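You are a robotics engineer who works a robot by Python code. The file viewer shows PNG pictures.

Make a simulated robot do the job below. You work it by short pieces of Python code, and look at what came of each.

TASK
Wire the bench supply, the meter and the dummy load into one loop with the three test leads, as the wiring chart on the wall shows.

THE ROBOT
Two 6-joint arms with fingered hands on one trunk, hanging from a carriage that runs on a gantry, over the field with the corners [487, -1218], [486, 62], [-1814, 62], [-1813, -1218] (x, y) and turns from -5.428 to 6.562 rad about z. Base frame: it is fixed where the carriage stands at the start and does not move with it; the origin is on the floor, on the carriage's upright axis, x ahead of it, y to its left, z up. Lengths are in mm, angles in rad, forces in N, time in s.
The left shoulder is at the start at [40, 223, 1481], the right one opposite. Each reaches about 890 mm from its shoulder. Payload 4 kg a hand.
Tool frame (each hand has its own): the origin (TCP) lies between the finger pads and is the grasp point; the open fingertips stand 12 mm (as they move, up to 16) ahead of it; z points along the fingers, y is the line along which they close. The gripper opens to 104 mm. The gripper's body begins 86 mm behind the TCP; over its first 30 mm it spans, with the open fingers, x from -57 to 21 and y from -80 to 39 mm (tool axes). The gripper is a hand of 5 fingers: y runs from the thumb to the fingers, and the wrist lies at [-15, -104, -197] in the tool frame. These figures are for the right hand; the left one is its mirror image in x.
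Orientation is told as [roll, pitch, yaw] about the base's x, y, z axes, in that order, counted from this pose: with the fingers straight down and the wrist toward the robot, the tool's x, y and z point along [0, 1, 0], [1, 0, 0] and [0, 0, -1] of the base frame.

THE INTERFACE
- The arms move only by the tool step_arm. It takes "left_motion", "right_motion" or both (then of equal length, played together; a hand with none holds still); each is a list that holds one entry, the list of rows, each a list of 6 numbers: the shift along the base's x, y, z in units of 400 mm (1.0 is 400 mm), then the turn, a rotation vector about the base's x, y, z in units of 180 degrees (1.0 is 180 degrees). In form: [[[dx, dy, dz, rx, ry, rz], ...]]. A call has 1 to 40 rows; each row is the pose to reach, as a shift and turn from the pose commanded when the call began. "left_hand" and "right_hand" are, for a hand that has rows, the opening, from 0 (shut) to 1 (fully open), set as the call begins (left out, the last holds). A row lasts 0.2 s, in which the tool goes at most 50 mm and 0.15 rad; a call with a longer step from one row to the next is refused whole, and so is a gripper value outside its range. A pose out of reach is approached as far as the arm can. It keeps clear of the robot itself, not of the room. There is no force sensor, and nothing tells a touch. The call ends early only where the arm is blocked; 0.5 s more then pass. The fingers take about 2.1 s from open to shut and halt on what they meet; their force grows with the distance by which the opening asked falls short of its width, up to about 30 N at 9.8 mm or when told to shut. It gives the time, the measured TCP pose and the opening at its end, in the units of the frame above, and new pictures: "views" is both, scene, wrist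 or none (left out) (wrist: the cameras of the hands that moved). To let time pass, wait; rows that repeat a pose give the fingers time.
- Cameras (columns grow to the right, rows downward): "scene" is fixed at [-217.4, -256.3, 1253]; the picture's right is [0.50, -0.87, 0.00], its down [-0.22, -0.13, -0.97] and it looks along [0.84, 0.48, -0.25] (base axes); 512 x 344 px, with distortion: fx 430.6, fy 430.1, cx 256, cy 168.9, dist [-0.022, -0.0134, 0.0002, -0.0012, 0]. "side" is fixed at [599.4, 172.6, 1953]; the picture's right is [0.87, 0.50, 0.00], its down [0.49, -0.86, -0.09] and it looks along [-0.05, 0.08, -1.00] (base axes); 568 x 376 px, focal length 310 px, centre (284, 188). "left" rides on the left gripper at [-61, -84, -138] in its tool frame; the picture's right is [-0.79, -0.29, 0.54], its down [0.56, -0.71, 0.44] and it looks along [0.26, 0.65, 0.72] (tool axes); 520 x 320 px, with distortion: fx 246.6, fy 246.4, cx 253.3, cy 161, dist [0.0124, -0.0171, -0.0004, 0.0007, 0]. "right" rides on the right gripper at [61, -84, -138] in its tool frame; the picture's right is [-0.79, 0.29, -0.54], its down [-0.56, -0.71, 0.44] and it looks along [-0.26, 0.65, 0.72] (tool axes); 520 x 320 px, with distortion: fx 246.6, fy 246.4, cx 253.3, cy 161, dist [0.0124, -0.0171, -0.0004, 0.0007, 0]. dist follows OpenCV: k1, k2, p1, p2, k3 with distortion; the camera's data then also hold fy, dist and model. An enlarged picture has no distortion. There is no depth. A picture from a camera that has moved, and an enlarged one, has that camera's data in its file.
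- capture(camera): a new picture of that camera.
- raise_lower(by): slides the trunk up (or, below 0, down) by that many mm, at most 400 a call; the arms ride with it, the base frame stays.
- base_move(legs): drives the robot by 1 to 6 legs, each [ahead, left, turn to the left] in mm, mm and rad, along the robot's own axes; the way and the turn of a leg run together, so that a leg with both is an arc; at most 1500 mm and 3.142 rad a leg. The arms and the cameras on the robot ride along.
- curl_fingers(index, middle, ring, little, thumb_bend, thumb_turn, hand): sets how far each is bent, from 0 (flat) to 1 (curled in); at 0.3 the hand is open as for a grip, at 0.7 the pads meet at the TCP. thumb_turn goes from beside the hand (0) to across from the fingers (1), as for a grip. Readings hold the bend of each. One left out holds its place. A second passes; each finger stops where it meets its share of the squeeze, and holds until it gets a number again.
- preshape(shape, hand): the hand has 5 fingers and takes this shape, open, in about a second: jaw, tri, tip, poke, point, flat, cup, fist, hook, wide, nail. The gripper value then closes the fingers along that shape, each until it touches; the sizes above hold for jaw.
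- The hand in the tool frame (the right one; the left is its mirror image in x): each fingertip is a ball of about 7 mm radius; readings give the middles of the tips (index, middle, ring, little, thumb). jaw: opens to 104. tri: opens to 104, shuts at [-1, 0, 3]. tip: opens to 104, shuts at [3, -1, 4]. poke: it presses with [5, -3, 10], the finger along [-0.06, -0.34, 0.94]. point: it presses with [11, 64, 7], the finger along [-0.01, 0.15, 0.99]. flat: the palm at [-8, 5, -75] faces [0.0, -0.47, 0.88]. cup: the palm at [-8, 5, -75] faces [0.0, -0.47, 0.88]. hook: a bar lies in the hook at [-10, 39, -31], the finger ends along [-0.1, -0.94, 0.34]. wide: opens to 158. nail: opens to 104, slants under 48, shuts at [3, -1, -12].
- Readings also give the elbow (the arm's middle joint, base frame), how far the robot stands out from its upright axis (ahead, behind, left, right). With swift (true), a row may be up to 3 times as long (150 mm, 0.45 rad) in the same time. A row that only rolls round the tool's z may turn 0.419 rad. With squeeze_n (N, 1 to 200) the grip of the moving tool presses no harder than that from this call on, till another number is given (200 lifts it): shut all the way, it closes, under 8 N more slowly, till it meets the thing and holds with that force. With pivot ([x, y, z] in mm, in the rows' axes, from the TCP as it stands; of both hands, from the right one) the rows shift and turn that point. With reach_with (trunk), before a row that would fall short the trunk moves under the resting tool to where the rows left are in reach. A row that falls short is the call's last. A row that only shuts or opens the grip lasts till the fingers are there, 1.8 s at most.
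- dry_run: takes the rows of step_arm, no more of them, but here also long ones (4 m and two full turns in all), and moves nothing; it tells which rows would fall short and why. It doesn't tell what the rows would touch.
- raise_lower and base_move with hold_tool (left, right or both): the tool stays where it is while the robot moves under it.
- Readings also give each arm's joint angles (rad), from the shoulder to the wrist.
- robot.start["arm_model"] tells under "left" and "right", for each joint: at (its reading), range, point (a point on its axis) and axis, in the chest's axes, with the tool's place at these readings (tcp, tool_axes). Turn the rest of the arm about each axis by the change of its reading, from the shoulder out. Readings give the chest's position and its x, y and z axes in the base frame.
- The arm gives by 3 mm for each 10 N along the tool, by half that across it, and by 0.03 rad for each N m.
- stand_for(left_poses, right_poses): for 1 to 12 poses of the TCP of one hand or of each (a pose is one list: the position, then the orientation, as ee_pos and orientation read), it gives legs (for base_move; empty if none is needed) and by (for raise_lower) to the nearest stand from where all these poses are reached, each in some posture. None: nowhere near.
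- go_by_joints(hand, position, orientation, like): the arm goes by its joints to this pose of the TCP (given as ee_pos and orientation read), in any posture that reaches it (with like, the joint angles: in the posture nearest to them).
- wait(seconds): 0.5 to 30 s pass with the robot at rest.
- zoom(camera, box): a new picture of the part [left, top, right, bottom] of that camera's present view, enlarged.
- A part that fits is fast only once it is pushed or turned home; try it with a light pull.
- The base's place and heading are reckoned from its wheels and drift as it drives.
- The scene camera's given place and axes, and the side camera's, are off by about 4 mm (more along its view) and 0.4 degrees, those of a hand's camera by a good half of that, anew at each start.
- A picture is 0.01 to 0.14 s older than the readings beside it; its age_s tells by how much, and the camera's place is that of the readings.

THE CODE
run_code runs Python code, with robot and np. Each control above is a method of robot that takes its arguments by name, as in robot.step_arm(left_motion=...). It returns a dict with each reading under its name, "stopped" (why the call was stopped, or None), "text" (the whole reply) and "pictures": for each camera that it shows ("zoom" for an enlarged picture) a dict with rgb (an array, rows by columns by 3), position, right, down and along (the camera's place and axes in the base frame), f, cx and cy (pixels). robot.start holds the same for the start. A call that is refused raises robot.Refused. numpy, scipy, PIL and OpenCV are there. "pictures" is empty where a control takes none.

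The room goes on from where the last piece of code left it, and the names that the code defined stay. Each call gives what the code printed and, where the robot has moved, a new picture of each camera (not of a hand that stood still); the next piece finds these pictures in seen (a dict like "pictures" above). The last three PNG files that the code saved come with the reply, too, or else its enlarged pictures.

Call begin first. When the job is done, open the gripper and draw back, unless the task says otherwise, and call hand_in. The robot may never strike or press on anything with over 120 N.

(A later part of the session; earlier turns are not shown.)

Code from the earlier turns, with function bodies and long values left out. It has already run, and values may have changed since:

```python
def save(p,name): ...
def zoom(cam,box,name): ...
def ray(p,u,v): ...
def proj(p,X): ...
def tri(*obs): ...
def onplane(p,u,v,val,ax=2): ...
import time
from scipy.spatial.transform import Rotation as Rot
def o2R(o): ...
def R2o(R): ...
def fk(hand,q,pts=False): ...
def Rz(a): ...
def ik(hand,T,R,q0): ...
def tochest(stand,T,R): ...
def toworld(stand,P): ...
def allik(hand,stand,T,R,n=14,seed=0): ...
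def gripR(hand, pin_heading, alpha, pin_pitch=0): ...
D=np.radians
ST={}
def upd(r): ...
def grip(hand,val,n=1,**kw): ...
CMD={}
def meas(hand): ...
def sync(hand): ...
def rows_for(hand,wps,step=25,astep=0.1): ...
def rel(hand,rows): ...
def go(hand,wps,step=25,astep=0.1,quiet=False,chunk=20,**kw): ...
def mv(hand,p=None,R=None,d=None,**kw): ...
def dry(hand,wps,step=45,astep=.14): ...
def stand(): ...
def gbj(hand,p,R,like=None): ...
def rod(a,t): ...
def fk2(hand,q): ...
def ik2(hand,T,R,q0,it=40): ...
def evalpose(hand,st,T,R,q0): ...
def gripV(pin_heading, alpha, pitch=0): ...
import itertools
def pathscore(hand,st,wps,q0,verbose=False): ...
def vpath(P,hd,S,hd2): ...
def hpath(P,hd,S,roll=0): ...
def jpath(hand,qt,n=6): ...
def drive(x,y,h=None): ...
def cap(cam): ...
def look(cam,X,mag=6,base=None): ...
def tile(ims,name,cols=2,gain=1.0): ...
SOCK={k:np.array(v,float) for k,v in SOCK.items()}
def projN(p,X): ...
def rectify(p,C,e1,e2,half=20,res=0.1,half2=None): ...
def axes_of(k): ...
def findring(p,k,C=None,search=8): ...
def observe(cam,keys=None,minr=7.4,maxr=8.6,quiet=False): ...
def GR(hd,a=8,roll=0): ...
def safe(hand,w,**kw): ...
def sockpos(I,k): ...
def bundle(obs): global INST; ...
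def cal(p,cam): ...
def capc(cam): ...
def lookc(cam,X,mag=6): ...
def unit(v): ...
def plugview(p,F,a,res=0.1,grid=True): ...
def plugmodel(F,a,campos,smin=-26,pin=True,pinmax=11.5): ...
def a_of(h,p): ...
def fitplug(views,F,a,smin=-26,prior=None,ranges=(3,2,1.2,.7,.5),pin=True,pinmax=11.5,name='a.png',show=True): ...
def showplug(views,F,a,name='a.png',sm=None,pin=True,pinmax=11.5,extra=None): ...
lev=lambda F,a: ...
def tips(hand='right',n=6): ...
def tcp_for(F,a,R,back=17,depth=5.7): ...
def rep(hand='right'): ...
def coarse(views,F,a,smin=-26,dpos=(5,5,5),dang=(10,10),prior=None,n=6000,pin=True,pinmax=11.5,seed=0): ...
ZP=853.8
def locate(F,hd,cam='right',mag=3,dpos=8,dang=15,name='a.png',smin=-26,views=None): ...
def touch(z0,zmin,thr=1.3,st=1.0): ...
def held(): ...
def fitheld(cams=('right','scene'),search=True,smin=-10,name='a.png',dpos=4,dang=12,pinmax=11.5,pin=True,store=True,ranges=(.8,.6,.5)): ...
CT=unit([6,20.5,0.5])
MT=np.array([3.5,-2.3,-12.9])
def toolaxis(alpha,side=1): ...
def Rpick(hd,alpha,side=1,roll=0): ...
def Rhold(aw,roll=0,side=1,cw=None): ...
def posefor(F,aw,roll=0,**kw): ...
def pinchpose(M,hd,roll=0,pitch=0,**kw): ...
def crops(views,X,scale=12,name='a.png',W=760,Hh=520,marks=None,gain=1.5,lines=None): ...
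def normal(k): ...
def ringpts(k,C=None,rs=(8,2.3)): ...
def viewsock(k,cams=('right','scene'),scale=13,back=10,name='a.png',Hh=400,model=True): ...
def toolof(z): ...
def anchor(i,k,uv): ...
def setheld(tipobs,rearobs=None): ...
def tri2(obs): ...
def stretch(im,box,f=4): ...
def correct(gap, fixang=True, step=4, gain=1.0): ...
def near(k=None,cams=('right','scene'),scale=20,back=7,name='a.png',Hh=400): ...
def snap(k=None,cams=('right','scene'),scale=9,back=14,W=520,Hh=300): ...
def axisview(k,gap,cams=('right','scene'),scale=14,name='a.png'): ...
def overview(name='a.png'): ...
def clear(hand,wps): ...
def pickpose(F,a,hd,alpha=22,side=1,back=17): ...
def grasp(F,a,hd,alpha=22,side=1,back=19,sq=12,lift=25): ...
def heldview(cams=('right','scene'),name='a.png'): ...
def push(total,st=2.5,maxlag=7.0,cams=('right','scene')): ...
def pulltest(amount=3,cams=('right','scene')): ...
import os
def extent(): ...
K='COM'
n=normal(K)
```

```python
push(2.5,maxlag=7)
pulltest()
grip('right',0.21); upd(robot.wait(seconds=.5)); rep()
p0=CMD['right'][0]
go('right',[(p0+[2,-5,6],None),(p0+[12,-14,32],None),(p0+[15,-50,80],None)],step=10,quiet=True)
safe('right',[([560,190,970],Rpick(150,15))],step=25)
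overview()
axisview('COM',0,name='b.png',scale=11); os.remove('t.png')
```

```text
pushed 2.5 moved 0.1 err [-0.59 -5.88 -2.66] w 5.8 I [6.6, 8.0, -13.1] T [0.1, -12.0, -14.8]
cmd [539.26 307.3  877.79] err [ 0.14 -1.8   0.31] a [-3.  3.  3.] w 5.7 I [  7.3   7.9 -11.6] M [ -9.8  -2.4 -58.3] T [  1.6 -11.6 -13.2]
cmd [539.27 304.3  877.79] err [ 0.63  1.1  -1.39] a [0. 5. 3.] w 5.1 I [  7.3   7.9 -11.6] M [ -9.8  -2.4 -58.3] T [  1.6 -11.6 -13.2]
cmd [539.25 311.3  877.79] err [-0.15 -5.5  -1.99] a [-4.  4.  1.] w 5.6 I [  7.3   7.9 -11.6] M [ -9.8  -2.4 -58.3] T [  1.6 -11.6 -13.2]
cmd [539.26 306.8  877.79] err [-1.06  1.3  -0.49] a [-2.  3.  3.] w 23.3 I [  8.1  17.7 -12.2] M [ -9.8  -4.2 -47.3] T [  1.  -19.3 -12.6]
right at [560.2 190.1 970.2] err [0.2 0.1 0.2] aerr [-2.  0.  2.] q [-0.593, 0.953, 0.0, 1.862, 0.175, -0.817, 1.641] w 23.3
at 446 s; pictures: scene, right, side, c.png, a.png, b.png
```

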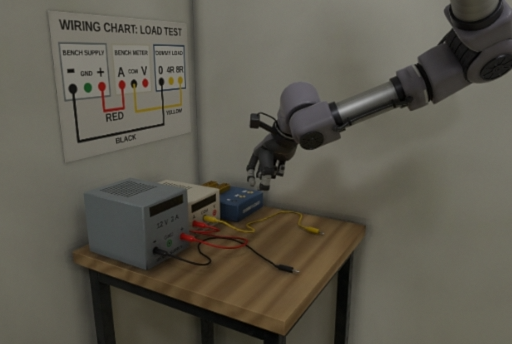

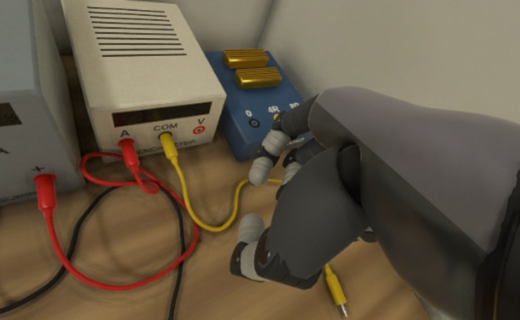

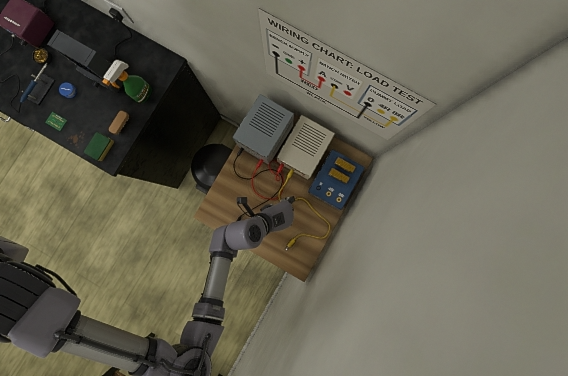

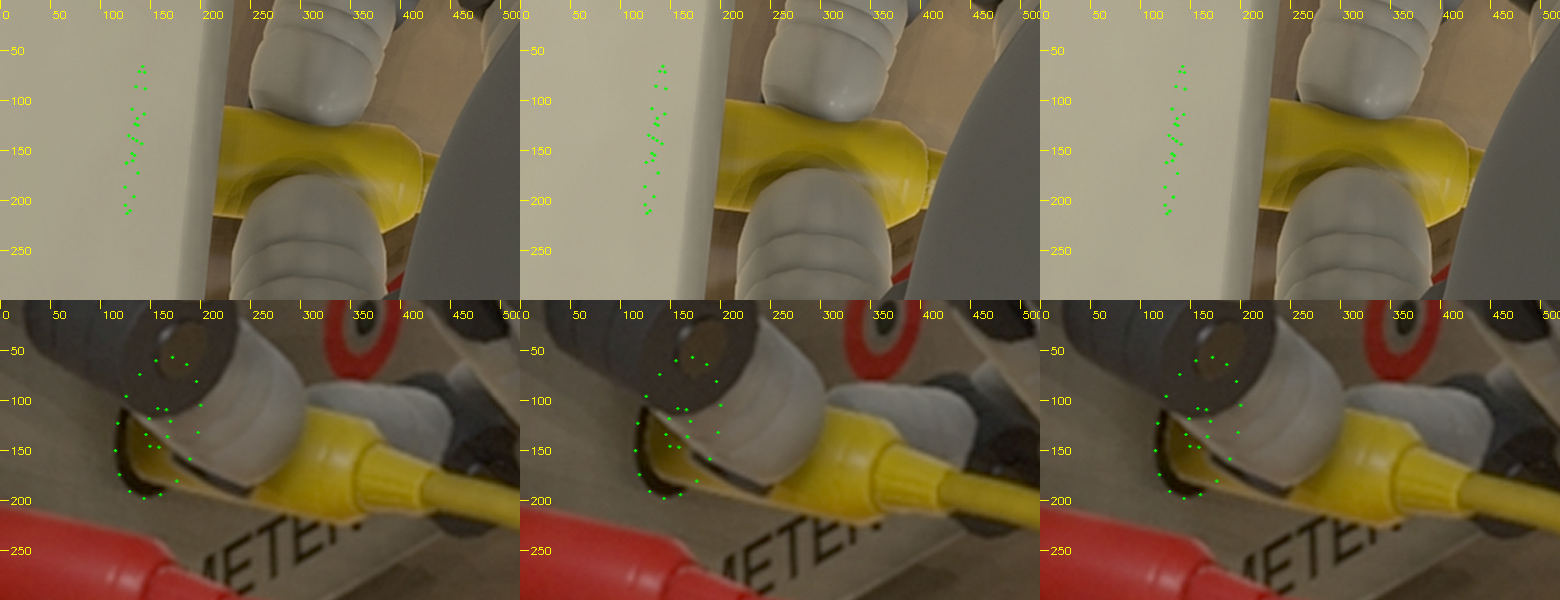

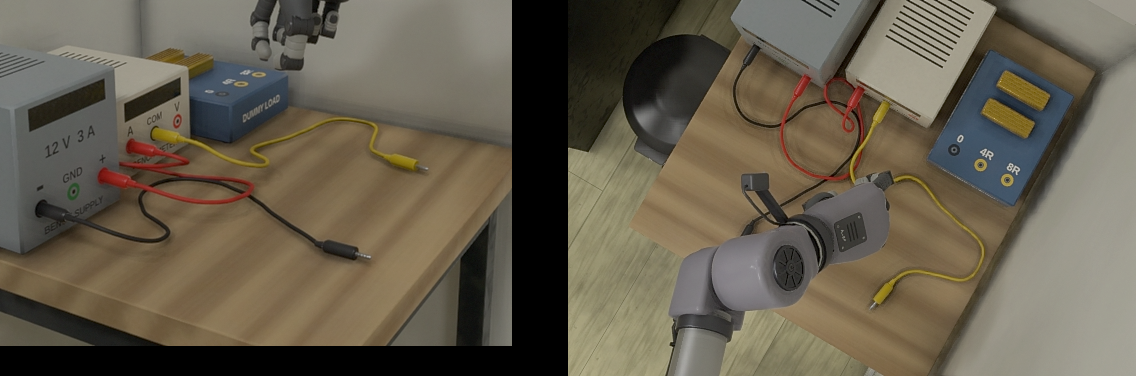

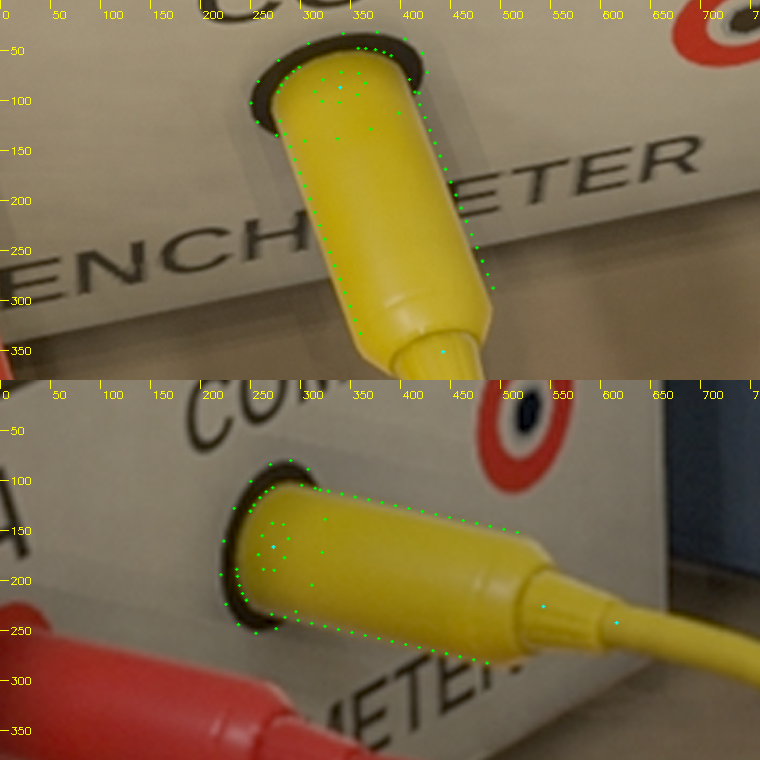

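```python
Fy,ay,hy=locate([662,88,ZP],-100,cam='side',mag=6,dpos=12,dang=20,name='a.png')
Fb,ab,hb=locate([470,62,ZP],-80,cam='side',mag=6,dpos=12,dang=20,name='b.png')
def Rvert(phi,alpha,pitch=90,at=None):
    hd=phi-180; aw=a_of(D(hd),-D(pitch)); cw=a_of(D(phi-90),0); at=toolaxis(alpha,-1) if at is None else at; ct=unit(CT-(CT@at)*at)
    return np.array([aw,cw,np.cross(aw,cw)]).T@np.array([at,ct,np.cross(at,ct)])
def vway(F,hd,k,phi,alpha):
    a=a_of(D(hd),0); P,Rg=pickpose(F,a,hd,alpha,-1,19); S=SOCK[k]; out=[(P,Rg),(P+[0,0,70],Rg)]
    Rm=Rvert((hd%360-180+phi)/2,alpha,45); out.append((np.array([(F[0]+S[0])/2,190,965])-Rm@MT,Rm))
    Rv=Rvert(phi,alpha); out+= [(S+[0,0,55]-Rv@MT,Rv),(S+[0,0,19]-Rv@MT,Rv)]
    return out
BOX=[((322,5,800),(775,512,848)),((330,299,848),(458,480,984)),((483,322,848),(605,495,944)),((628,282,848),(753,458,898))]
def boxdist(P,r):
    return min(np.linalg.norm(np.maximum(np.maximum(np.array(lo)-P,P-np.array(hi)),0))-r for lo,hi in BOX)
def pscore(st,wps,q0,verbose=False):
    q=np.array(q0,float); seq=[wps[0]]; worst=9; cl=999; out=[]
    for pb,Rb in wps[1:]:
        pa,Ra=seq[-1]; rv=Rot.from_matrix(Rb@Ra.T).as_rotvec(); n=max(1,int(max(np.linalg.norm(pb-pa)/70,np.linalg.norm(rv)/.25)))
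        for k in range(1,n+1): seq.append((pa+(pb-pa)*k/n,Rot.from_rotvec(rv*k/n).as_matrix()@Ra))
    for i,(p,R) in enumerate(seq):
        q,e,mar,wall,W=evalpose('right',st,p,R,q)
        if i==0:
            q[4]=(q[4]+np.pi)%(2*np.pi)-np.pi; q[6]=(q[6]+np.pi)%(2*np.pi)-np.pi; q,e,mar,wall,W=evalpose('right',st,p,R,q)
        if e>1e-3: return -9,0,out
        cam=p+R@np.array([61,-84,-138.])
        c=min(wall,boxdist(W[3],58),boxdist(W[4],58),boxdist(cam,24)+10,boxdist((W[2]+W[3])/2,42),boxdist(W[1],80))
        worst=min(worst,mar,abs(q[5])-.1); cl=min(cl,c); out.append(q)
        if verbose: print(p.round(),q,round(mar,2),'clear',round(c),'wr',W[4].round(),'hous',W[3].round(),'elb',W[1].round(),'cam',cam.round())
        if worst<-.1 and not verbose: break
    return worst,cl,out
t0=time.time(); cur=stand(); cur=(round(cur[0]),round(cur[1]),round(np.degrees(cur[2]),1))
for nm,F_,h_,k,phis in [('y',Fy,hy,'8',[35,50,62]),('b',Fb,hb,'0',[55,70,85,100])]:
    res=[]
    for (x,y,h),z,phi in itertools.product([cur]+list(itertools.product([70,170,270,370],[-230,-110,10],[40,60,80,100])),[1380,1451,1520],phis):
        for fam,q0 in enumerate([[0,0.3,0,1.4,0,-1.8,1.2],[0,0.3,0,1.4,2.6,1.6,-2]]):
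            w,cl,out=pscore((x,y,D(h),z),vway(F_,h_,k,phi,40),q0)
            if w>-0.1: res.append((round(min(w,cl/100),2),round(w,2),round(cl),(x,y,h,z,phi,fam),out[0],out[-1]))
    res.sort(key=lambda r:-r[0]); print(nm,time.time()-t0)
    for r in res[:8]: print(r)
    print('cur'); 
    for r in [r for r in res if r[3][:3]==cur][:4]: print(r)
```

```text
F [664.19  84.8  853.8 ] head -97.9 pitch 0.0 tip [662.26  70.93 853.8 ] inl 0.88
F [464.91  74.32 853.8 ] head -100.7 pitch 0.0 tip [462.3   60.57 853.8 ] inl 0.81
y 34.96179413795471
(np.float64(0.14), np.float64(0.14), 18, (170, 10, 60, 1520, 35, 1), array([ 0.28,  0.09,  0.  ,  0.83,  2.28,  1.63, -1.78]), array([ 0.38, -0.  ,  0.  ,  0.88,  2.2 ,  1.19, -0.21]))
(np.float64(0.13), np.float64(0.13), 18, (170, 10, 60, 1451, 62, 0), array([ 0.15, -0.04,  0.  ,  0.93, -0.95, -1.69,  1.43]), array([ 0.1 , -0.06,  0.  ,  1.19, -0.96, -0.86,  2.6 ]))
(np.float64(0.13), np.float64(0.13), 18, (170, 10, 60, 1520, 50, 1), array([ 0.28,  0.09,  0.  ,  0.83,  2.28,  1.63, -1.78]), array([ 0.23,  0.05,  0.  ,  1.1 ,  2.29,  1.01, -0.46]))
(np.float64(0.12), np.float64(0.13), 12, (70, 10, 60, 1380, 62, 0), array([ 0.26,  0.12,  0.  ,  1.01, -0.85, -1.73,  1.23]), array([ 0.23,  0.11,  0.  ,  1.26, -0.65, -0.96,  2.36]))
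(np.float64(0.12), np.float64(0.12), 18, (170, 10, 60, 1520, 62, 1), array([ 0.28,  0.09,  0.  ,  0.83,  2.28,  1.63, -1.78]), array([ 0.15,  0.11,  0.  ,  1.2 ,  2.41,  0.85, -0.65]))
(np.float64(0.1), np.float64(0.1), 18, (70, 10, 40, 1380, 62, 1), array([ 0.53, -0.08,  0.  ,  0.95,  2.02,  1.64, -2.21]), array([ 0.49, -0.05,  0.  ,  1.13,  2.58,  0.88, -1.17]))
(np.float64(0.1), np.float64(0.1), 18, (70, 10, 60, 1451, 62, 0), array([ 0.37,  0.1 ,  0.  ,  0.6 , -0.86, -1.54,  1.45]), array([ 0.28,  0.11,  0.  ,  0.94, -0.81, -0.75,  2.6 ]))
(np.float64(0.1), np.float64(0.1), 18, (270, 10, 60, 1520, 62, 1), array([ 0.1 , -0.07,  0.  ,  1.08,  2.16,  1.75, -1.78]), array([-0.01, -0.08,  0.  ,  1.38,  2.22,  0.91, -0.64]))
cur
(np.float64(-0.07), np.float64(-0.07), 7, (68, -229, np.float64(96.6), 1380, 50, 0), array([ 0.37,  0.5 ,  0.  ,  0.64, -0.29, -1.82,  1.51]), array([ 0.41,  0.51,  0.  ,  0.75, -0.45, -1.17,  2.93]))
(np.float64(-0.07), np.float64(-0.07), 18, (68, -229, np.float64(96.6), 1380, 62, 0), array([ 0.37,  0.5 ,  0.  ,  0.64, -0.29, -1.82,  1.51]), array([ 0.26,  0.56,  0.  ,  0.93, -0.36, -1.07,  2.8 ]))
b 69.40110039710999
(np.float64(0.04), np.float64(0.08), 4, (70, 10, 60, 1520, 55, 1), array([ 0.09, -0.05,  0.  ,  1.09,  2.2 ,  1.77, -1.75]), array([ 0.23,  0.1 ,  0.  ,  1.1 ,  2.36,  0.92, -0.54]))
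(np.float64(0.04), np.float64(0.08), 4, (70, 10, 60, 1520, 70, 1), array([ 0.09, -0.05,  0.  ,  1.09,  2.2 ,  1.77, -1.75]), array([ 0.15,  0.19,  0.  ,  1.17,  2.56,  0.71, -0.8 ]))
(np.float64(0.04), np.float64(0.04), 4, (70, 10, 80, 1520, 85, 0), array([-0.11, -0.  ,  0.  ,  1.01, -0.65, -1.78,  1.79]), array([-0.22,  0.36,  0.  ,  1.13, -0.82, -0.48,  2.91]))
(np.float64(0.04), np.float64(0.04), 4, (70, 10, 80, 1520, 100, 0), array([-0.11, -0.  ,  0.  ,  1.01, -0.65, -1.78,  1.79]), array([-0.25,  0.45,  0.  ,  1.06, -0.95, -0.19,  2.96]))
(np.float64(0.02), np.float64(0.02), 4, (70, 10, 80, 1520, 70, 0), array([-0.11, -0.  ,  0.  ,  1.01, -0.65, -1.78,  1.79]), array([-0.15,  0.28,  0.  ,  1.12, -0.82, -0.73,  2.99]))
(np.float64(0.01), np.float64(0.01), 4, (70, -110, 80, 1520, 85, 0), array([ 0.3 , -0.04,  0.  ,  0.51, -0.65, -1.71,  1.87]), array([ 0.15,  0.27,  0.  ,  0.78, -0.91, -0.45,  2.85]))
(np.float64(0.01), np.float64(0.01), 4, (70, -110, 80, 1520, 100, 0), array([ 0.3 , -0.04,  0.  ,  0.51, -0.65, -1.71,  1.87]), array([ 0.12,  0.33,  0.  ,  0.78, -0.78, -0.2 ,  2.61]))
(np.float64(-0.0), np.float64(-0.0), 4, (70, 10, 60, 1520, 70, 0), array([ 0.13, -0.17,  0.  ,  0.68, -0.99, -1.64,  1.74]), array([ 0.17,  0.04,  0.  ,  0.83, -1.11, -0.56,  2.83]))
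cur
at 446 s; pictures: a.png, b.png
```

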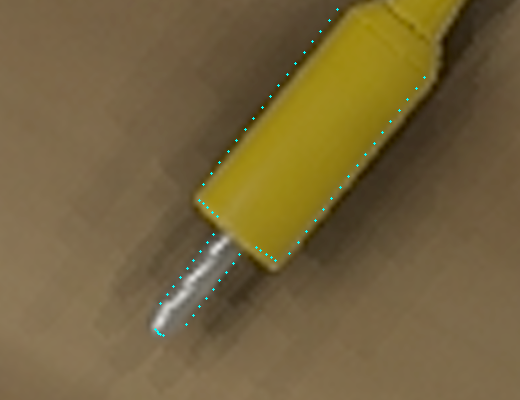

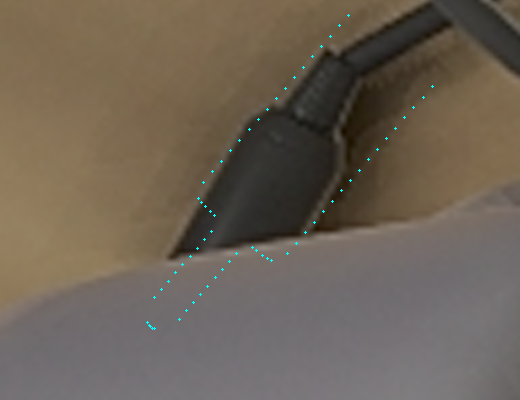

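```python
def Rvert1(phi,pitch=90,at=None,alpha=22):
    # pin on index side; at pitch 90 the fingers point toward heading phi (pin heading before pitching: phi+180)
    hd=phi-180; aw=a_of(D(hd),-D(pitch)); cw=a_of(D(phi+90),0); at=toolaxis(alpha,1) if at is None else unit(at); ct=unit(CT-(CT@at)*at)
    return np.array([aw,cw,np.cross(aw,cw)]).T@np.array([at,ct,np.cross(at,ct)])
print(Rvert1(50,0)-Rpick(-130,22)); print(Rvert1(50))
def vway1(F,hd,k,phi,alpha=22):
    F=np.array(F,float); a=a_of(D(hd),0); P,Rg=pickpose(F,a,hd,alpha,1,19); S=SOCK[k]; out=[(P,Rg),(P+[0,0,60],Rg)]
    Rm=Rvert1((hd%360-180+phi)/2,45); out.append((np.array([(F[0]+S[0])/2-20,190,965])-Rm@MT,Rm))
    Rv=Rvert1(phi); out+= [(S+[0,0,55]-Rv@MT,Rv),(S+[0,0,19]-Rv@MT,Rv)]
    return out
st=stand()
for F_,h_,k,phi in [([565,100,ZP],-120,'8',50),([565,100,ZP],-120,'8',35),([468,60,ZP],-88,'0',75)]:
    print(k,phi); print(pscore(st,vway1(F_,h_,k,phi),[0,.7,0,1.0,1.4,-1.4,-1.3],True)[:2])
```

```text
[[0. 0. 0.]
 [0. 0. 0.]
 [0. 0. 0.]]
[[-0.45 -0.68  0.58]
 [-0.09  0.68  0.73]
 [-0.89  0.27 -0.37]]
8 50
[573. 116. 844.] [ 0.06  0.79  0.    0.85  1.58 -1.31 -1.31] 0.35 clear 41 wr [ 696.  112. 1030.] hous [ 651.  154. 1073.] elb [ 523.  -91. 1213.] cam [ 617.   60. 1001.]
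[573. 116. 904.] [-0.17  0.97  0.    1.2   1.76 -1.22 -1.11] 0.7 clear 41 wr [ 696.  112. 1090.] hous [ 644.  141. 1136.] elb [ 567. -134. 1254.] cam [ 617.   60. 1061.]
[593. 144. 921.] [-0.38  1.11  0.    1.38  1.89 -0.85 -1.17] 0.78 clear 49 wr [ 688.   94. 1117.] hous [ 633.  119. 1160.] elb [ 595. -156. 1298.] cam [ 614.   53. 1066.]
[612. 171. 938.] [-0.55  1.24  0.    1.49  2.05 -0.48 -1.32] 0.61 clear 59 wr [ 678.   76. 1129.] hous [ 624.  102. 1173.] elb [ 612. -159. 1340.] cam [ 612.   50. 1061.]
[632. 198. 955.] [-0.62  1.31  0.    1.49  2.5  -0.23 -1.82] 0.36 clear 68 wr [ 669.   61. 1128.] hous [ 637.  100. 1182.] elb [ 618. -152. 1361.] cam [ 613.   54. 1047.]
[668. 239. 954.] [-0.42  1.15  0.    1.32  2.66 -0.24 -2.29] 0.2 clear 62 wr [ 675.   68. 1098.] hous [ 667.  106. 1162.] elb [ 600. -157. 1311.] cam [ 632.   80. 1010.]
[704. 280. 952.] [-0.17  0.99  0.    0.99  2.92 -0.42 -2.88] -0.05 clear 25 wr [ 686.   84. 1057.] hous [ 712.  108. 1124.] elb [ 571. -133. 1260.] cam [657. 115. 968.]
(-9, 0)
8 35
[573. 116. 844.] [ 0.06  0.79  0.    0.85  1.58 -1.31 -1.31] 0.35 clear 41 wr [ 696.  112. 1030.] hous [ 651.  154. 1073.] elb [ 523.  -91. 1213.] cam [ 617.   60. 1001.]
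[573. 116. 904.] [-0.17  0.97  0.    1.2   1.76 -1.22 -1.11] 0.7 clear 41 wr [ 696.  112. 1090.] hous [ 644.  141. 1136.] elb [ 567. -134. 1254.] cam [ 617.   60. 1061.]
[593. 143. 921.] [-0.4   1.12  0.    1.41  1.88 -0.8  -1.11] 0.75 clear 53 wr [ 684.   91. 1118.] hous [ 627.  115. 1160.] elb [ 597. -158. 1303.] cam [ 609.   53. 1067.]
[613. 170. 938.] [-0.6   1.25  0.    1.56  1.93 -0.36 -1.12] 0.55 clear 68 wr [ 669.   71. 1130.] hous [ 608.   92. 1169.] elb [ 614. -162. 1346.] cam [ 601.   51. 1062.]
(-9, 0)
0 75
[466.  78. 844.] [-0.1   0.65  0.    1.33  1.31 -1.51 -1.35] 0.5 clear 120 wr [ 573.  139. 1030.] hous [ 513.  154. 1072.] elb [ 492. -136. 1177.] cam [ 533.   54. 1001.]
[466.  78. 904.] [-0.22  0.81  0.    1.57  1.46 -1.48 -1.18] 0.53 clear 164 wr [ 573.  139. 1090.] hous [ 513.  142. 1135.] elb [ 536. -156. 1214.] cam [ 533.   54. 1061.]
[490. 118. 921.] [-0.33  0.98  0.    1.64  1.62 -1.15 -1.3 ] 0.82 clear 135 wr [ 597.  124. 1117.] hous [ 536.  127. 1162.] elb [ 572. -164. 1260.] cam [ 554.   51. 1067.]
[515. 159. 938.] [-0.43  1.11  0.    1.64  1.83 -0.82 -1.51] 0.72 clear 111 wr [ 618.  108. 1130.] hous [ 561.  118. 1177.] elb [ 596. -163. 1301.] cam [ 573.   53. 1062.]
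[539. 199. 955.] [-0.47  1.18  0.    1.58  2.16 -0.6  -1.88] 0.69 clear 100 wr [ 637.   96. 1128.] hous [ 592.  118. 1183.] elb [ 605. -158. 1322.] cam [ 591.   63. 1047.]
[578. 240. 954.] [-0.34  1.09  0.    1.36  2.4  -0.61 -2.33] 0.46 clear 75 wr [ 662.   92. 1098.] hous [ 640.  124. 1163.] elb [ 591. -153. 1293.] cam [ 619.   83. 1010.]
[616. 282. 952.] [-0.12  0.96  0.    1.02  2.58 -0.78 -2.78] 0.22 clear 46 wr [ 686.   97. 1058.] hous [ 691.  128. 1126.] elb [ 565. -125. 1252.] cam [647. 113. 969.]
(-9, 0)
at 446 s; pictures: none, as the robot has not moved
```

```python
def vway1(F,hd,k,phi,phim,pm=45,alpha=22):
    F=np.array(F,float); a=a_of(D(hd),0); P,Rg=pickpose(F,a,hd,alpha,1,19); S=SOCK[k]; out=[(P,Rg),(P+[0,0,60],Rg)]
    Rm=Rvert1(phim,pm); out.append((np.array([(F[0]+S[0])/2-20,200,960])-Rm@MT,Rm))
    Rv=Rvert1(phi); out+= [(S+[0,0,55]-Rv@MT,Rv),(S+[0,0,19]-Rv@MT,Rv)]
    return out
t0=time.time(); ALL={}
for nm,F_,h_,k,phis in [('y',[565,100,ZP],-120,'8',[40,50]),('b',[468,60,ZP],-88,'0',[72])]:
    res=[]
    for x,y,h,z,phi,(phim,pm) in itertools.product([130,200,270,340],[-260,-180,-100],[65,80,97],[1350,1420,1490],phis,[(60,45),(0,20)]):
        for fam,q0 in enumerate([[0,.5,0,1.2,1.1,-1.4,-1.3],[0,0.6,0,1.0,-1.8,1.3,1.6]]):
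            w,cl,out=pscore((x,y,D(h),z),vway1(F_,h_,k,phi,phim,pm),q0)
            if w>-0.1: res.append((round(float(min(w,cl/100)),2),round(float(w),2),round(cl),(x,y,h,z,phi,phim,fam),out[0],out[-1]))
    res.sort(key=lambda r:-r[0]); print(nm,time.time()-t0); ALL[nm]=res
    for r in res[:12]: print(r)
```

```text
y 42.90018582344055
(0.24, 0.24, 27, (130, -260, 80, 1350, 50, 60, 0), array([ 0.32,  0.5 ,  0.  ,  1.3 ,  1.14, -1.63, -0.9 ]), array([ 0.38,  0.54,  0.  ,  1.04,  1.92, -0.39, -2.58]))
(0.24, 0.24, 27, (130, -260, 80, 1350, 50, 0, 0), array([ 0.32,  0.5 ,  0.  ,  1.3 ,  1.14, -1.63, -0.9 ]), array([ 0.38,  0.54,  0.  ,  1.04,  1.92, -0.39, -2.58]))
(0.22, 0.22, 27, (200, -100, 65, 1420, 50, 60, 0), array([ 0.06,  0.23,  0.  ,  1.54,  0.88, -1.68, -1.03]), array([ 0.11,  0.32,  0.  ,  1.33,  1.83, -0.46, -2.68]))
(0.22, 0.22, 27, (200, -100, 65, 1420, 50, 0, 0), array([ 0.06,  0.23,  0.  ,  1.54,  0.88, -1.68, -1.03]), array([ 0.11,  0.32,  0.  ,  1.33,  1.83, -0.46, -2.68]))
(0.2, 0.2, 27, (130, -100, 65, 1420, 40, 60, 0), array([ 0.19,  0.34,  0.  ,  1.33,  0.98, -1.67, -1.13]), array([ 0.21,  0.37,  0.  ,  1.17,  2.  , -0.35, -2.8 ]))
(0.2, 0.2, 27, (130, -100, 65, 1420, 40, 0, 0), array([ 0.19,  0.34,  0.  ,  1.33,  0.98, -1.67, -1.13]), array([ 0.21,  0.37,  0.  ,  1.17,  2.  , -0.35, -2.8 ]))
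(0.2, 0.2, 25, (200, -180, 65, 1420, 50, 60, 0), array([ 0.29,  0.12,  0.  ,  1.26,  0.76, -1.66, -1.08]), array([ 0.36,  0.22,  0.  ,  1.02,  1.82, -0.49, -2.8 ]))
(0.17, 0.17, 27, (130, -100, 65, 1350, 40, 60, 0), array([ 0.14,  0.43,  0.  ,  1.6 ,  1.1 , -1.78, -0.93]), array([ 0.13,  0.34,  0.  ,  1.49,  1.23, -0.3 , -2.02]))
(0.17, 0.17, 27, (130, -100, 65, 1350, 40, 0, 0), array([ 0.14,  0.43,  0.  ,  1.6 ,  1.1 , -1.78, -0.93]), array([ 0.13,  0.34,  0.  ,  1.49,  1.23, -0.3 , -2.02]))
(0.17, 0.17, 27, (130, -100, 65, 1350, 50, 60, 0), array([ 0.14,  0.43,  0.  ,  1.6 ,  1.1 , -1.78, -0.93]), array([ 0.17,  0.46,  0.  ,  1.41,  1.68, -0.48, -2.37]))
(0.17, 0.17, 27, (130, -100, 65, 1350, 50, 0, 0), array([ 0.14,  0.43,  0.  ,  1.6 ,  1.1 , -1.78, -0.93]), array([ 0.17,  0.46,  0.  ,  1.41,  1.68, -0.48, -2.37]))
(0.17, 0.17, 27, (200, -180, 65, 1420, 40, 60, 0), array([ 0.29,  0.12,  0.  ,  1.26,  0.76, -1.66, -1.08]), array([ 0.31,  0.15,  0.  ,  1.12,  1.7 , -0.27, -2.7 ]))
b 60.51659083366394
(0.21, 0.21, 21, (340, -180, 80, 1490, 72, 60, 1), array([-0.01,  0.01,  0.  ,  1.18, -2.55,  1.5 ,  1.63]), array([ 0.09,  0.07,  0.  ,  0.81, -0.82,  0.74, -0.44]))
(0.2, 0.24, 20, (340, -100, 80, 1490, 72, 60, 1), array([-0.23,  0.04,  0.  ,  1.4 , -2.51,  1.49,  1.62]), array([-0.15,  0.11,  0.  ,  1.06, -0.79,  0.74, -0.43]))
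(0.19, 0.36, 19, (270, -100, 80, 1490, 72, 60, 1), array([-0.2 ,  0.19,  0.  ,  1.34, -2.36,  1.5 ,  1.58]), array([-0.08,  0.23,  0.  ,  0.93, -0.71,  0.83, -0.4 ]))
(0.18, 0.21, 18, (200, -100, 80, 1490, 72, 60, 1), array([-0.16,  0.33,  0.  ,  1.25, -2.22,  1.5 ,  1.51]), array([ 0.03,  0.33,  0.  ,  0.71, -0.66,  0.97, -0.4 ]))
(0.16, 0.18, 16, (270, -100, 65, 1490, 72, 60, 1), array([-0.04,  0.01,  0.  ,  1.23, -2.64,  1.64,  1.43]), array([ 0.17,  0.08,  0.  ,  0.68, -1.04,  0.96, -0.35]))
(0.16, 0.16, 18, (340, -260, 97, 1490, 72, 60, 1), array([ 0.04,  0.2 ,  0.  ,  1.08, -2.26,  1.36,  1.75]), array([ 0.07,  0.22,  0.  ,  0.81, -0.41,  0.65, -0.58]))
(0.14, 0.16, 14, (200, -260, 97, 1420, 72, 60, 1), array([-0.05,  0.54,  0.  ,  1.23, -1.95,  1.48,  1.75]), array([ 0.02,  0.51,  0.  ,  0.86, -0.39,  0.72, -0.32]))
(0.14, 0.14, 20, (270, -180, 80, 1490, 72, 60, 1), array([ 0.03,  0.14,  0.  ,  1.13, -2.42,  1.52,  1.57]), array([ 0.18,  0.18,  0.  ,  0.64, -0.76,  0.86, -0.43]))
(0.11, 0.11, 25, (200, -180, 97, 1490, 72, 60, 1), array([-0.22,  0.49,  0.  ,  1.17, -1.94,  1.32,  1.59]), array([-0.06,  0.45,  0.  ,  0.7 , -0.28,  0.91, -0.51]))
(0.1, 0.1, 26, (270, -260, 97, 1490, 72, 60, 1), array([ 0.03,  0.33,  0.  ,  1.03, -2.13,  1.37,  1.66]), array([ 0.14,  0.33,  0.  ,  0.6 , -0.4 ,  0.81, -0.53]))
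(0.08, 0.34, 8, (130, -100, 80, 1420, 72, 60, 1), array([-0.18,  0.55,  0.  ,  1.39, -2.01,  1.6 ,  1.58]), array([-0.01,  0.5 ,  0.  ,  0.89, -0.64,  0.94, -0.2 ]))
(0.08, 0.31, 8, (200, -100, 80, 1420, 72, 60, 1), array([-0.22,  0.41,  0.  ,  1.52, -2.15,  1.62,  1.69]), array([-0.13,  0.42,  0.  ,  1.13, -0.69,  0.77, -0.19]))
at 446 s; pictures: none, as the robot has not moved
```

```python
t0=time.time(); res=[]
for x,y,h,z in itertools.product([100,160,220,280],[-300,-230,-160],[65,75,85,95],[1240,1290,1340]):
    st_=(x,y,D(h),z); q0=[0,.5,0,1.2,1.1,-1.4,-1.3]
    wb,cb,ob=pscore(st_,vway1([468,60,ZP],-88,'0',72,70),q0)
    wy,cy,oy=pscore(st_,vway1([565,100,ZP],-120,'8',48,55),q0)
    if ob and oy: res.append((round(float(min(wb,wy)),2),round(float(wb),2),round(cb),round(float(wy),2),round(cy),(x,y,h,z),ob[0],ob[-1],oy[-1]))
res.sort(key=lambda r:-r[0]); print(time.time()-t0)
for r in res[:10]: print(r)
res.sort(key=lambda r:-r[1])
for r in res[:5]: print(r)
for r in [r for r in ALL['y'] if r[3][-1]==1][:6]: print(r)
```

```text
10.123610973358154
(0.08, 0.11, 27, 0.08, 27, (100, -230, 85, 1340), array([ 0.07,  0.51,  0.  ,  1.68,  1.18, -1.88, -1.07]), array([ 0.2 ,  0.75,  0.  ,  1.12,  2.27, -0.72, -2.74]), array([ 0.18,  0.76,  0.  ,  1.14,  2.32, -0.29, -2.72]))
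(0.05, 0.11, 27, 0.05, 27, (100, -230, 85, 1290), array([ 0.06,  0.61,  0.  ,  1.82,  1.32, -1.9 , -0.92]), array([ 0.13,  0.84,  0.  ,  1.33,  2.23, -0.61, -2.56]), array([ 0.09,  0.78,  0.  ,  1.4 ,  1.61, -0.16, -1.96]))
(0.02, 0.02, 27, 0.03, 2, (160, -230, 85, 1290), array([ 0.05,  0.44,  0.  ,  1.93,  1.18, -1.97, -0.84]), array([ 0.03,  0.78,  0.  ,  1.57,  1.99, -0.45, -2.35]), array([ 0.03,  0.61,  0.  ,  1.54,  0.75, -0.13, -1.27]))
(0.01, 0.03, 27, 0.01, 27, (160, -230, 85, 1340), array([ 0.04,  0.36,  0.  ,  1.79,  1.05, -1.93, -0.99]), array([ 0.08,  0.7 ,  0.  ,  1.38,  2.12, -0.54, -2.6 ]), array([ 0.06,  0.61,  0.  ,  1.43,  1.4 , -0.11, -1.91]))
(-0.0, -0.0, -22, 0.12, -100, (280, -230, 95, 1340), array([-0.14,  0.23,  0.  ,  2.03,  0.93, -1.85, -0.8 ]), array([-0.27,  0.73,  0.  ,  1.8 ,  1.89, -0.1 , -2.31]), array([-0.23,  0.72,  0.  ,  1.41, -2.09, -0.22,  1.75]))
(-0.02, -0.02, 27, 0.22, 27, (100, -300, 85, 1340), array([ 0.32,  0.38,  0.  ,  1.4 ,  1.02, -1.94, -1.17]), array([ 0.54,  0.62,  0.  ,  0.74,  2.08, -0.86, -2.8 ]), array([ 0.51,  0.62,  0.  ,  0.78,  2.15, -0.43, -2.79]))
(-0.06, -0.06, 27, 0.12, 27, (160, -300, 85, 1340), array([ 0.27,  0.26,  0.  ,  1.52,  0.93, -1.96, -1.08]), array([ 0.35,  0.56,  0.  ,  1.11,  1.94, -0.66, -2.6 ]), array([ 0.33,  0.53,  0.  ,  1.16,  1.62, -0.22, -2.26]))
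(-0.06, -0.06, -9, 0.14, -103, (280, -300, 95, 1240), array([ 0.12,  0.3 ,  0.  ,  2.06,  1.1 , -2.03, -0.55]), array([-0.06,  0.64,  0.  ,  1.85,  0.91, -0.3 , -1.37]), array([-0.03,  0.55,  0.  ,  1.61, -0.4 , -0.24, -0.15]))
(-0.08, -0.08, 27, 0.2, 27, (100, -300, 85, 1290), array([ 0.31,  0.44,  0.  ,  1.56,  1.13, -2.02, -1.02]), array([ 0.42,  0.68,  0.  ,  1.05,  1.98, -0.74, -2.53]), array([ 0.39,  0.64,  0.  ,  1.11,  1.65, -0.31, -2.19]))
(-0.08, -0.08, 27, -0.0, 25, (220, -230, 85, 1340), array([ 0.03,  0.17,  0.  ,  1.86,  0.88, -1.99, -0.97]), array([ 0.01,  0.58,  0.  ,  1.58,  1.81, -0.44, -2.36]), array([ 0.01,  0.42,  0.  ,  1.52,  0.65, -0.1 , -1.35]))
(-9.0, 0.19, 27, -9.0, 0, (160, -300, 95, 1340), array([ 0.04,  0.55,  0.  ,  1.69,  1.23, -1.75, -0.93]), array([ 0.09,  0.82,  0.  ,  1.19,  2.44, -0.52, -2.81]), array([-0.15,  0.8 ,  0.  ,  1.56,  0.39, -0.21, -0.52]))
(-9.0, 0.15, 5, -9.0, 0, (160, -300, 95, 1290), array([ 0.04,  0.65,  0.  ,  1.83,  1.35, -1.76, -0.8 ]), array([ 0.01,  0.93,  0.  ,  1.38,  2.41, -0.4 , -2.64]), array([-0.38,  1.48,  0.  ,  1.87,  1.81, -0.7 , -0.56]))
(-9.0, 0.15, 25, -9.0, 0, (220, -300, 95, 1340), array([ 0.05,  0.39,  0.  ,  1.77,  1.08, -1.81, -0.87]), array([ 0.01,  0.74,  0.  ,  1.42,  2.2 , -0.35, -2.61]), array([-0.14,  0.68,  0.  ,  1.67,  0.18, -0.32, -0.44]))
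(-9.0, 0.12, 25, -9.0, 0, (100, -300, 95, 1340), array([ 0.05,  0.68,  0.  ,  1.57,  1.34, -1.72, -1.04]), array([ 0.23,  0.85,  0.  ,  0.89,  2.48, -0.74, -2.89]), array([-0.12,  0.93,  0.  ,  1.45,  0.91, -0.15, -0.93]))
(0.08, 0.11, 27, 0.08, 27, (100, -230, 85, 1340), array([ 0.07,  0.51,  0.  ,  1.68,  1.18, -1.88, -1.07]), array([ 0.2 ,  0.75,  0.  ,  1.12,  2.27, -0.72, -2.74]), array([ 0.18,  0.76,  0.  ,  1.14,  2.32, -0.29, -2.72]))
(0.09, 0.11, 9, (130, -100, 97, 1490, 40, 60, 1), array([-0.43,  0.73,  0.  ,  0.86, -1.22,  1.07,  1.42]), array([-0.28,  0.54,  0.  ,  0.97,  0.65,  0.63, -1.04]))
(0.09, 0.11, 9, (130, -100, 97, 1490, 50, 60, 1), array([-0.43,  0.73,  0.  ,  0.86, -1.22,  1.07,  1.42]), array([-0.19,  0.55,  0.  ,  0.68,  0.23,  0.85, -0.69]))
(0.04, 0.08, 4, (130, -180, 97, 1490, 40, 60, 1), array([-0.14,  0.7 ,  0.  ,  0.66, -1.4 ,  1.17,  1.47]), array([ 0.04,  0.49,  0.  ,  0.62,  0.36,  0.66, -0.86]))
(0.02, 0.13, 2, (130, -100, 80, 1490, 40, 60, 1), array([ 0.01,  0.59,  0.  ,  0.75, -1.74,  1.28,  1.5 ]), array([ 0.14,  0.35,  0.  ,  0.63, -0.07,  0.67, -0.71]))
(-0.02, 0.11, -2, (200, -100, 65, 1490, 40, 60, 1), array([ 0.18,  0.32,  0.  ,  0.85, -2.16,  1.38,  1.6 ]), array([ 0.27,  0.09,  0.  ,  0.61, -0.42,  0.62, -0.71]))
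(-0.02, 0.03, -2, (200, -100, 65, 1490, 40, 0, 1), array([ 0.18,  0.32,  0.  ,  0.85, -2.16,  1.38,  1.6 ]), array([ 0.27,  0.09,  0.  ,  0.61, -0.42,  0.62, -0.71]))
at 446 s; pictures: none, as the robot has not moved
```

```python
F,a,hd=Fy,ay,hy
P,Rg=pickpose(F,a,hd,alpha=5,side=-1,back=16)
w=[([600,100,950],Rpick(120,10)),(P+[-10,-50,50],Rg)]; clear('right',w+[(P,Rg)])
safe('right',w,step=25)
F,a,hd=locate(F,hd,name='a.png',dpos=5,dang=5)
P,Rg=pickpose(F,a,hd,alpha=5,side=-1,back=16)
safe('right',[(P+[0,0,40],Rg),(P+[0,0,16],Rg)],step=12)
tile([lookc('right',F-15*a,3),lookc('scene',F-15*a,6)],'b.png',gain=1.3)
```

```text
wall 131 margin 0.37 q [-0.06  0.54  0.    1.13 -0.03 -1.47  2.01] wrist [ 564.  143. 1037.] hous [502. 132. 997.] elbow [ 460. -131. 1156.] cam [614. 198. 973.]
right at [656.3  44.8 893.8] err [-0.89 -0.49 -0.96] aerr [ 2. -1.  1.] q [-0.358, 0.684, 0.0, 1.548, 0.136, -1.639, 2.154] w 23.3
F [662.85  82.99 853.8 ] head -99.1 pitch 0.0 tip [660.64  69.16 853.8 ] inl 0.81
right at [665.4  93.5 862. ] err [-0.66  0.08  1.24] aerr [-2.  1.  4.] q [-0.093, 0.569, 0.0, 1.215, 0.0, -1.543, 2.026] w 23.3
at 451 s; pictures: scene, right, side, a.png, b.png
```

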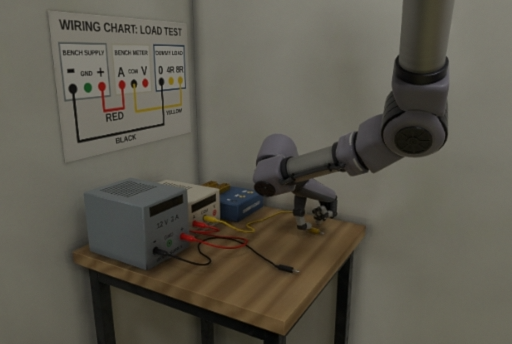

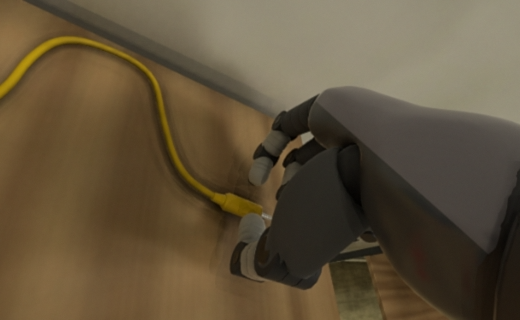

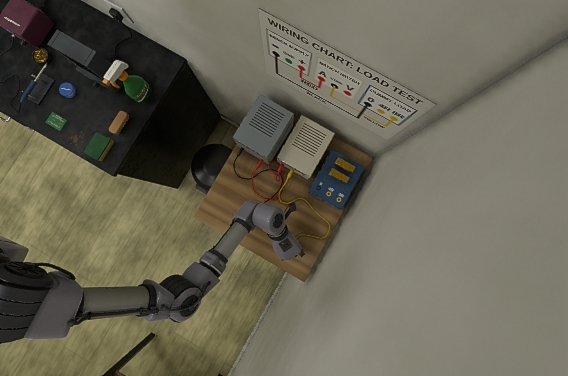

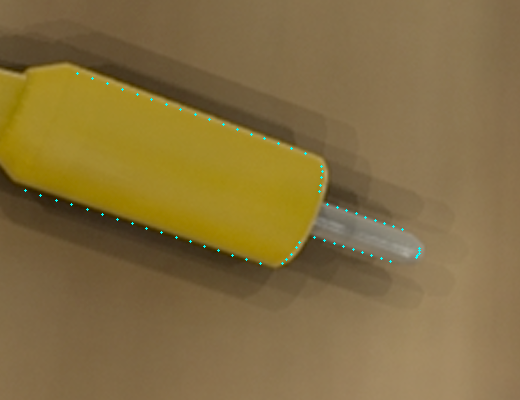

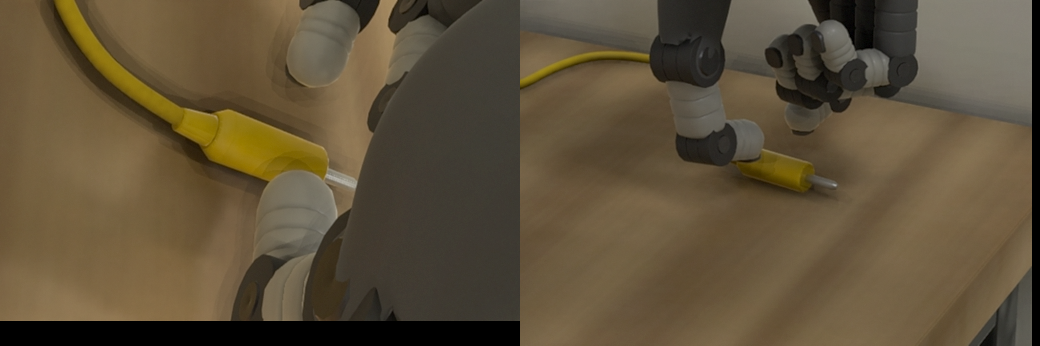

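```python
grasp(F,a,hd,alpha=5,side=-1,back=16,sq=8,lift=12)
F2=np.array([562,92,ZP]); hd2=-124
P2,R2=pickpose(F2,a_of(D(hd2),0),hd2,alpha=5,side=-1,back=16)
clear('right',[(P2+[0,0,10],R2)])
safe('right',[(P2+[0,0,10],R2)],step=10,astep=.07)
mv('right',P2+[0,0,1.5],step=5,quiet=True); rep()
grip('right',0.23); upd(robot.wait(seconds=.7))
mv('right',d=[0,0,45],step=10,quiet=True)
safe('right',[([520,150,960],Rpick(150,15)),([500,150,1100],Rpick(170,10))],step=25)
overview()
print(ST['left_joint angles'])
stn=(105,-265,D(83),1340)
for qt in [[0.3,1.55,0,2.0,1.2,-1.2,0.7],[0.4,1.5,0,2.1,0.8,-1.4,0.7],[0.6,1.5,0,2.1,0.8,-1.4,0.7]]:
    t,r,P_,A_=fk2('left',qt); print(qt,'now',toworld(stand(),np.array([P_[3],P_[5],t])).round().tolist(),'then',toworld(stn,np.array([P_[1],P_[3],P_[5],t])).round().tolist())
```

```text
cmd [666.06  93.42 847.76] err [-1.36  0.08 -0.66] a [-0. -2.  5.] w 23.3 I [  8.1  17.7 -12.2] M [ -9.8  -4.2 -47.3] T [  1.  -19.3 -12.6]
cmd [666.06  93.42 846.76] err [-2.06 -0.62 -1.26] a [-2. -1.  3.] w 23.3 I [  8.1  17.7 -12.2] M [ -9.8  -4.2 -47.3] T [  1.  -19.3 -12.6]
cmd [666.06  93.42 845.76] err [-0.16  0.68 -0.16] a [ 1. -1.  3.] w 23.7 I [  8.1  17.7 -12.2] M [ -9.8  -4.2 -47.3] T [  1.3 -19.  -13.9]
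cmd [666.06  93.42 844.76] err [-0.26  0.98  1.14] a [ 1. -1.  3.] w 23.2 I [  8.1  17.7 -12.2] M [ -9.8  -4.2 -47.3] T [ -0.1 -19.  -12.8]
cmd [666.06  93.42 843.76] err [0.94 2.38 2.94] a [ 2. -1.  3.] w 23.3 I [  8.1  17.7 -12.2] M [ -9.8  -4.2 -47.3] T [ -0.1 -19.  -12.8]
cmd [666.06  93.42 843.76] err [-0.26  1.28  0.94] a [ 2. -1.  3.] w 8.0 I [  7.8   7.8 -12.6] M [ -9.5  -4.  -56.7] T [  0.  -13.8 -14.4]
cmd [666.06  93.42 843.76] err [-0.16  0.88  0.64] a [ 2. -1.  3.] w 7.9 I [  7.2   6.9 -12.2] M [-10.   -1.6 -58.8] T [  0.2 -12.7 -13.6]
cmd [666.06  93.42 855.76] err [ 0.24 -0.52 -0.26] a [ 1. -1.  4.] w 7.0 I [  7.2   6.9 -12.2] M [-10.   -1.6 -58.8] T [  0.2 -12.7 -13.6]
wall 161 margin 0.15 q [ 0.04  0.41  0.    1.21  0.03 -1.86  2.39] wrist [ 497.  189. 1047.] hous [ 428.  183. 1019.] elbow [ 417. -104. 1138.] cam [567. 216. 983.]
right at [568.5  99.  853.1] err [-0.81 -1.1  -1.67] aerr [-1.  2.  3.] q [0.045, 0.41, 0.0, 1.204, 0.026, -1.859, 2.386] w 7.0
cmd [569.31 100.1  846.27] err [ 0.59 -0.    0.53] a [-1.  3.  3.] w 7.0 I [  7.2   6.9 -12.2] M [-10.   -1.6 -58.8] T [  0.2 -12.7 -13.6]
right hand would fall short: row 14, 15, 16 (row 14: the arm can't take that pose from this posture; short by 35.0 mm and 0.087 rad; the last pose is in reach with the trunk moved by 150.0 mm; with reach_with the robot looks for a place from which the rows are in reach)
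Traceback (most recent call last):
  File "code101", line 10, in <module>
    safe('right',[([520,150,960],Rpick(150,15)),([500,150,1100],Rpick(170,10))],step=25)
    ~~~~^^^^^^^^^^^^^^^^^^^^^^^^^^^^^^^^^^^^^^^^^^^^^^^^^^^^^^^^^^^^^^^^^^^^^^^^^^^^^^^^
  File "code24", line 22, in safe
    if 'fall short' in t: print(t); raise RuntimeError('dry')
                                    ^^^^^^^^^^^^^^^^^^^^^^^^^
RuntimeError: dry
at 470 s; pictures: scene, right, side
```

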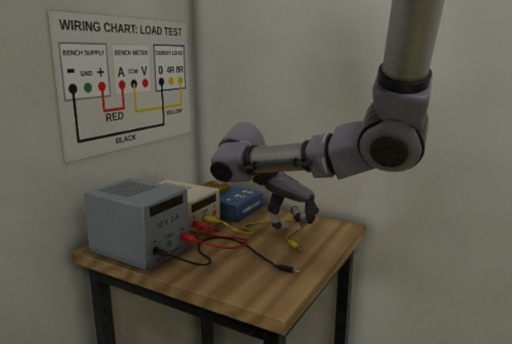

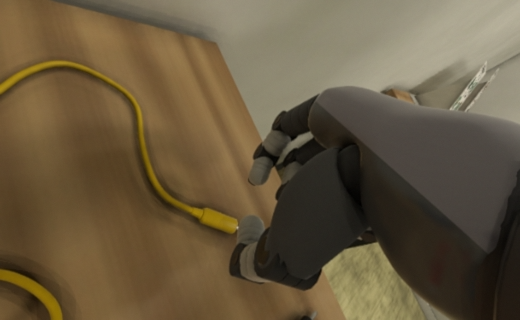

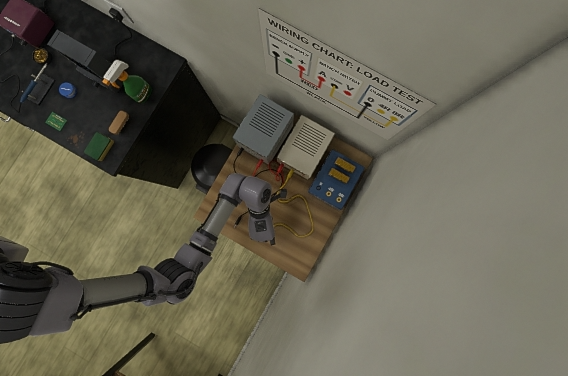

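```python
safe('right',[([520,150,950],Rpick(150,15)),([480,190,1000],Rpick(170,10))],step=25)
overview()
print(ST['left_joint angles'])
stn=(105,-265,D(83),1340)
for qt in [[0.3,1.55,0,2.0,1.2,-1.2,0.7],[0.4,1.5,0,2.1,0.8,-1.4,0.7],[0.6,1.5,0,2.1,0.8,-1.4,0.7]]:
    t,r,P_,A_=fk2('left',qt); print(qt,'now',toworld(stand(),np.array([P_[3],P_[5],t])).round().tolist(),'then',toworld(stn,np.array([P_[1],P_[3],P_[5],t])).round().tolist())
zl=capc('left'); tile([zl,lookc('side',[-250,200,900],2.5)],'b.png',gain=1.4)
```

```text
right at [480.8 190.  999.7] err [ 0.8  0.  -0.3] aerr [4. 1. 2.] q [-0.555, 0.88, 0.0, 2.066, 0.208, -0.923, 1.241] w 23.5
[-0.005, 0.85, 0.0, 2.297, 0.496, -1.541, 0.7]
[0.3, 1.55, 0, 2.0, 1.2, -1.2, 0.7] now [[-503.0, -224.0, 1454.0], [-490.0, 75.0, 1570.0], [-516.0, 209.0, 1393.0]] then [[-111.0, -198.0, 1340.0], [-449.0, -125.0, 1342.0], [-366.0, 163.0, 1459.0], [-359.0, 299.0, 1281.0]]
[0.4, 1.5, 0, 2.1, 0.8, -1.4, 0.7] now [[-503.0, -218.0, 1441.0], [-446.0, 51.0, 1606.0], [-551.0, 190.0, 1464.0]] then [[-111.0, -198.0, 1340.0], [-448.0, -119.0, 1329.0], [-329.0, 129.0, 1494.0], [-398.0, 288.0, 1353.0]]
[0.6, 1.5, 0, 2.1, 0.8, -1.4, 0.7] now [[-503.0, -217.0, 1449.0], [-442.0, 15.0, 1662.0], [-549.0, 178.0, 1553.0]] then [[-111.0, -198.0, 1340.0], [-447.0, -118.0, 1337.0], [-333.0, 93.0, 1550.0], [-399.0, 277.0, 1441.0]]
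at 475 s; pictures: scene, right, side, a.png, b.png
```

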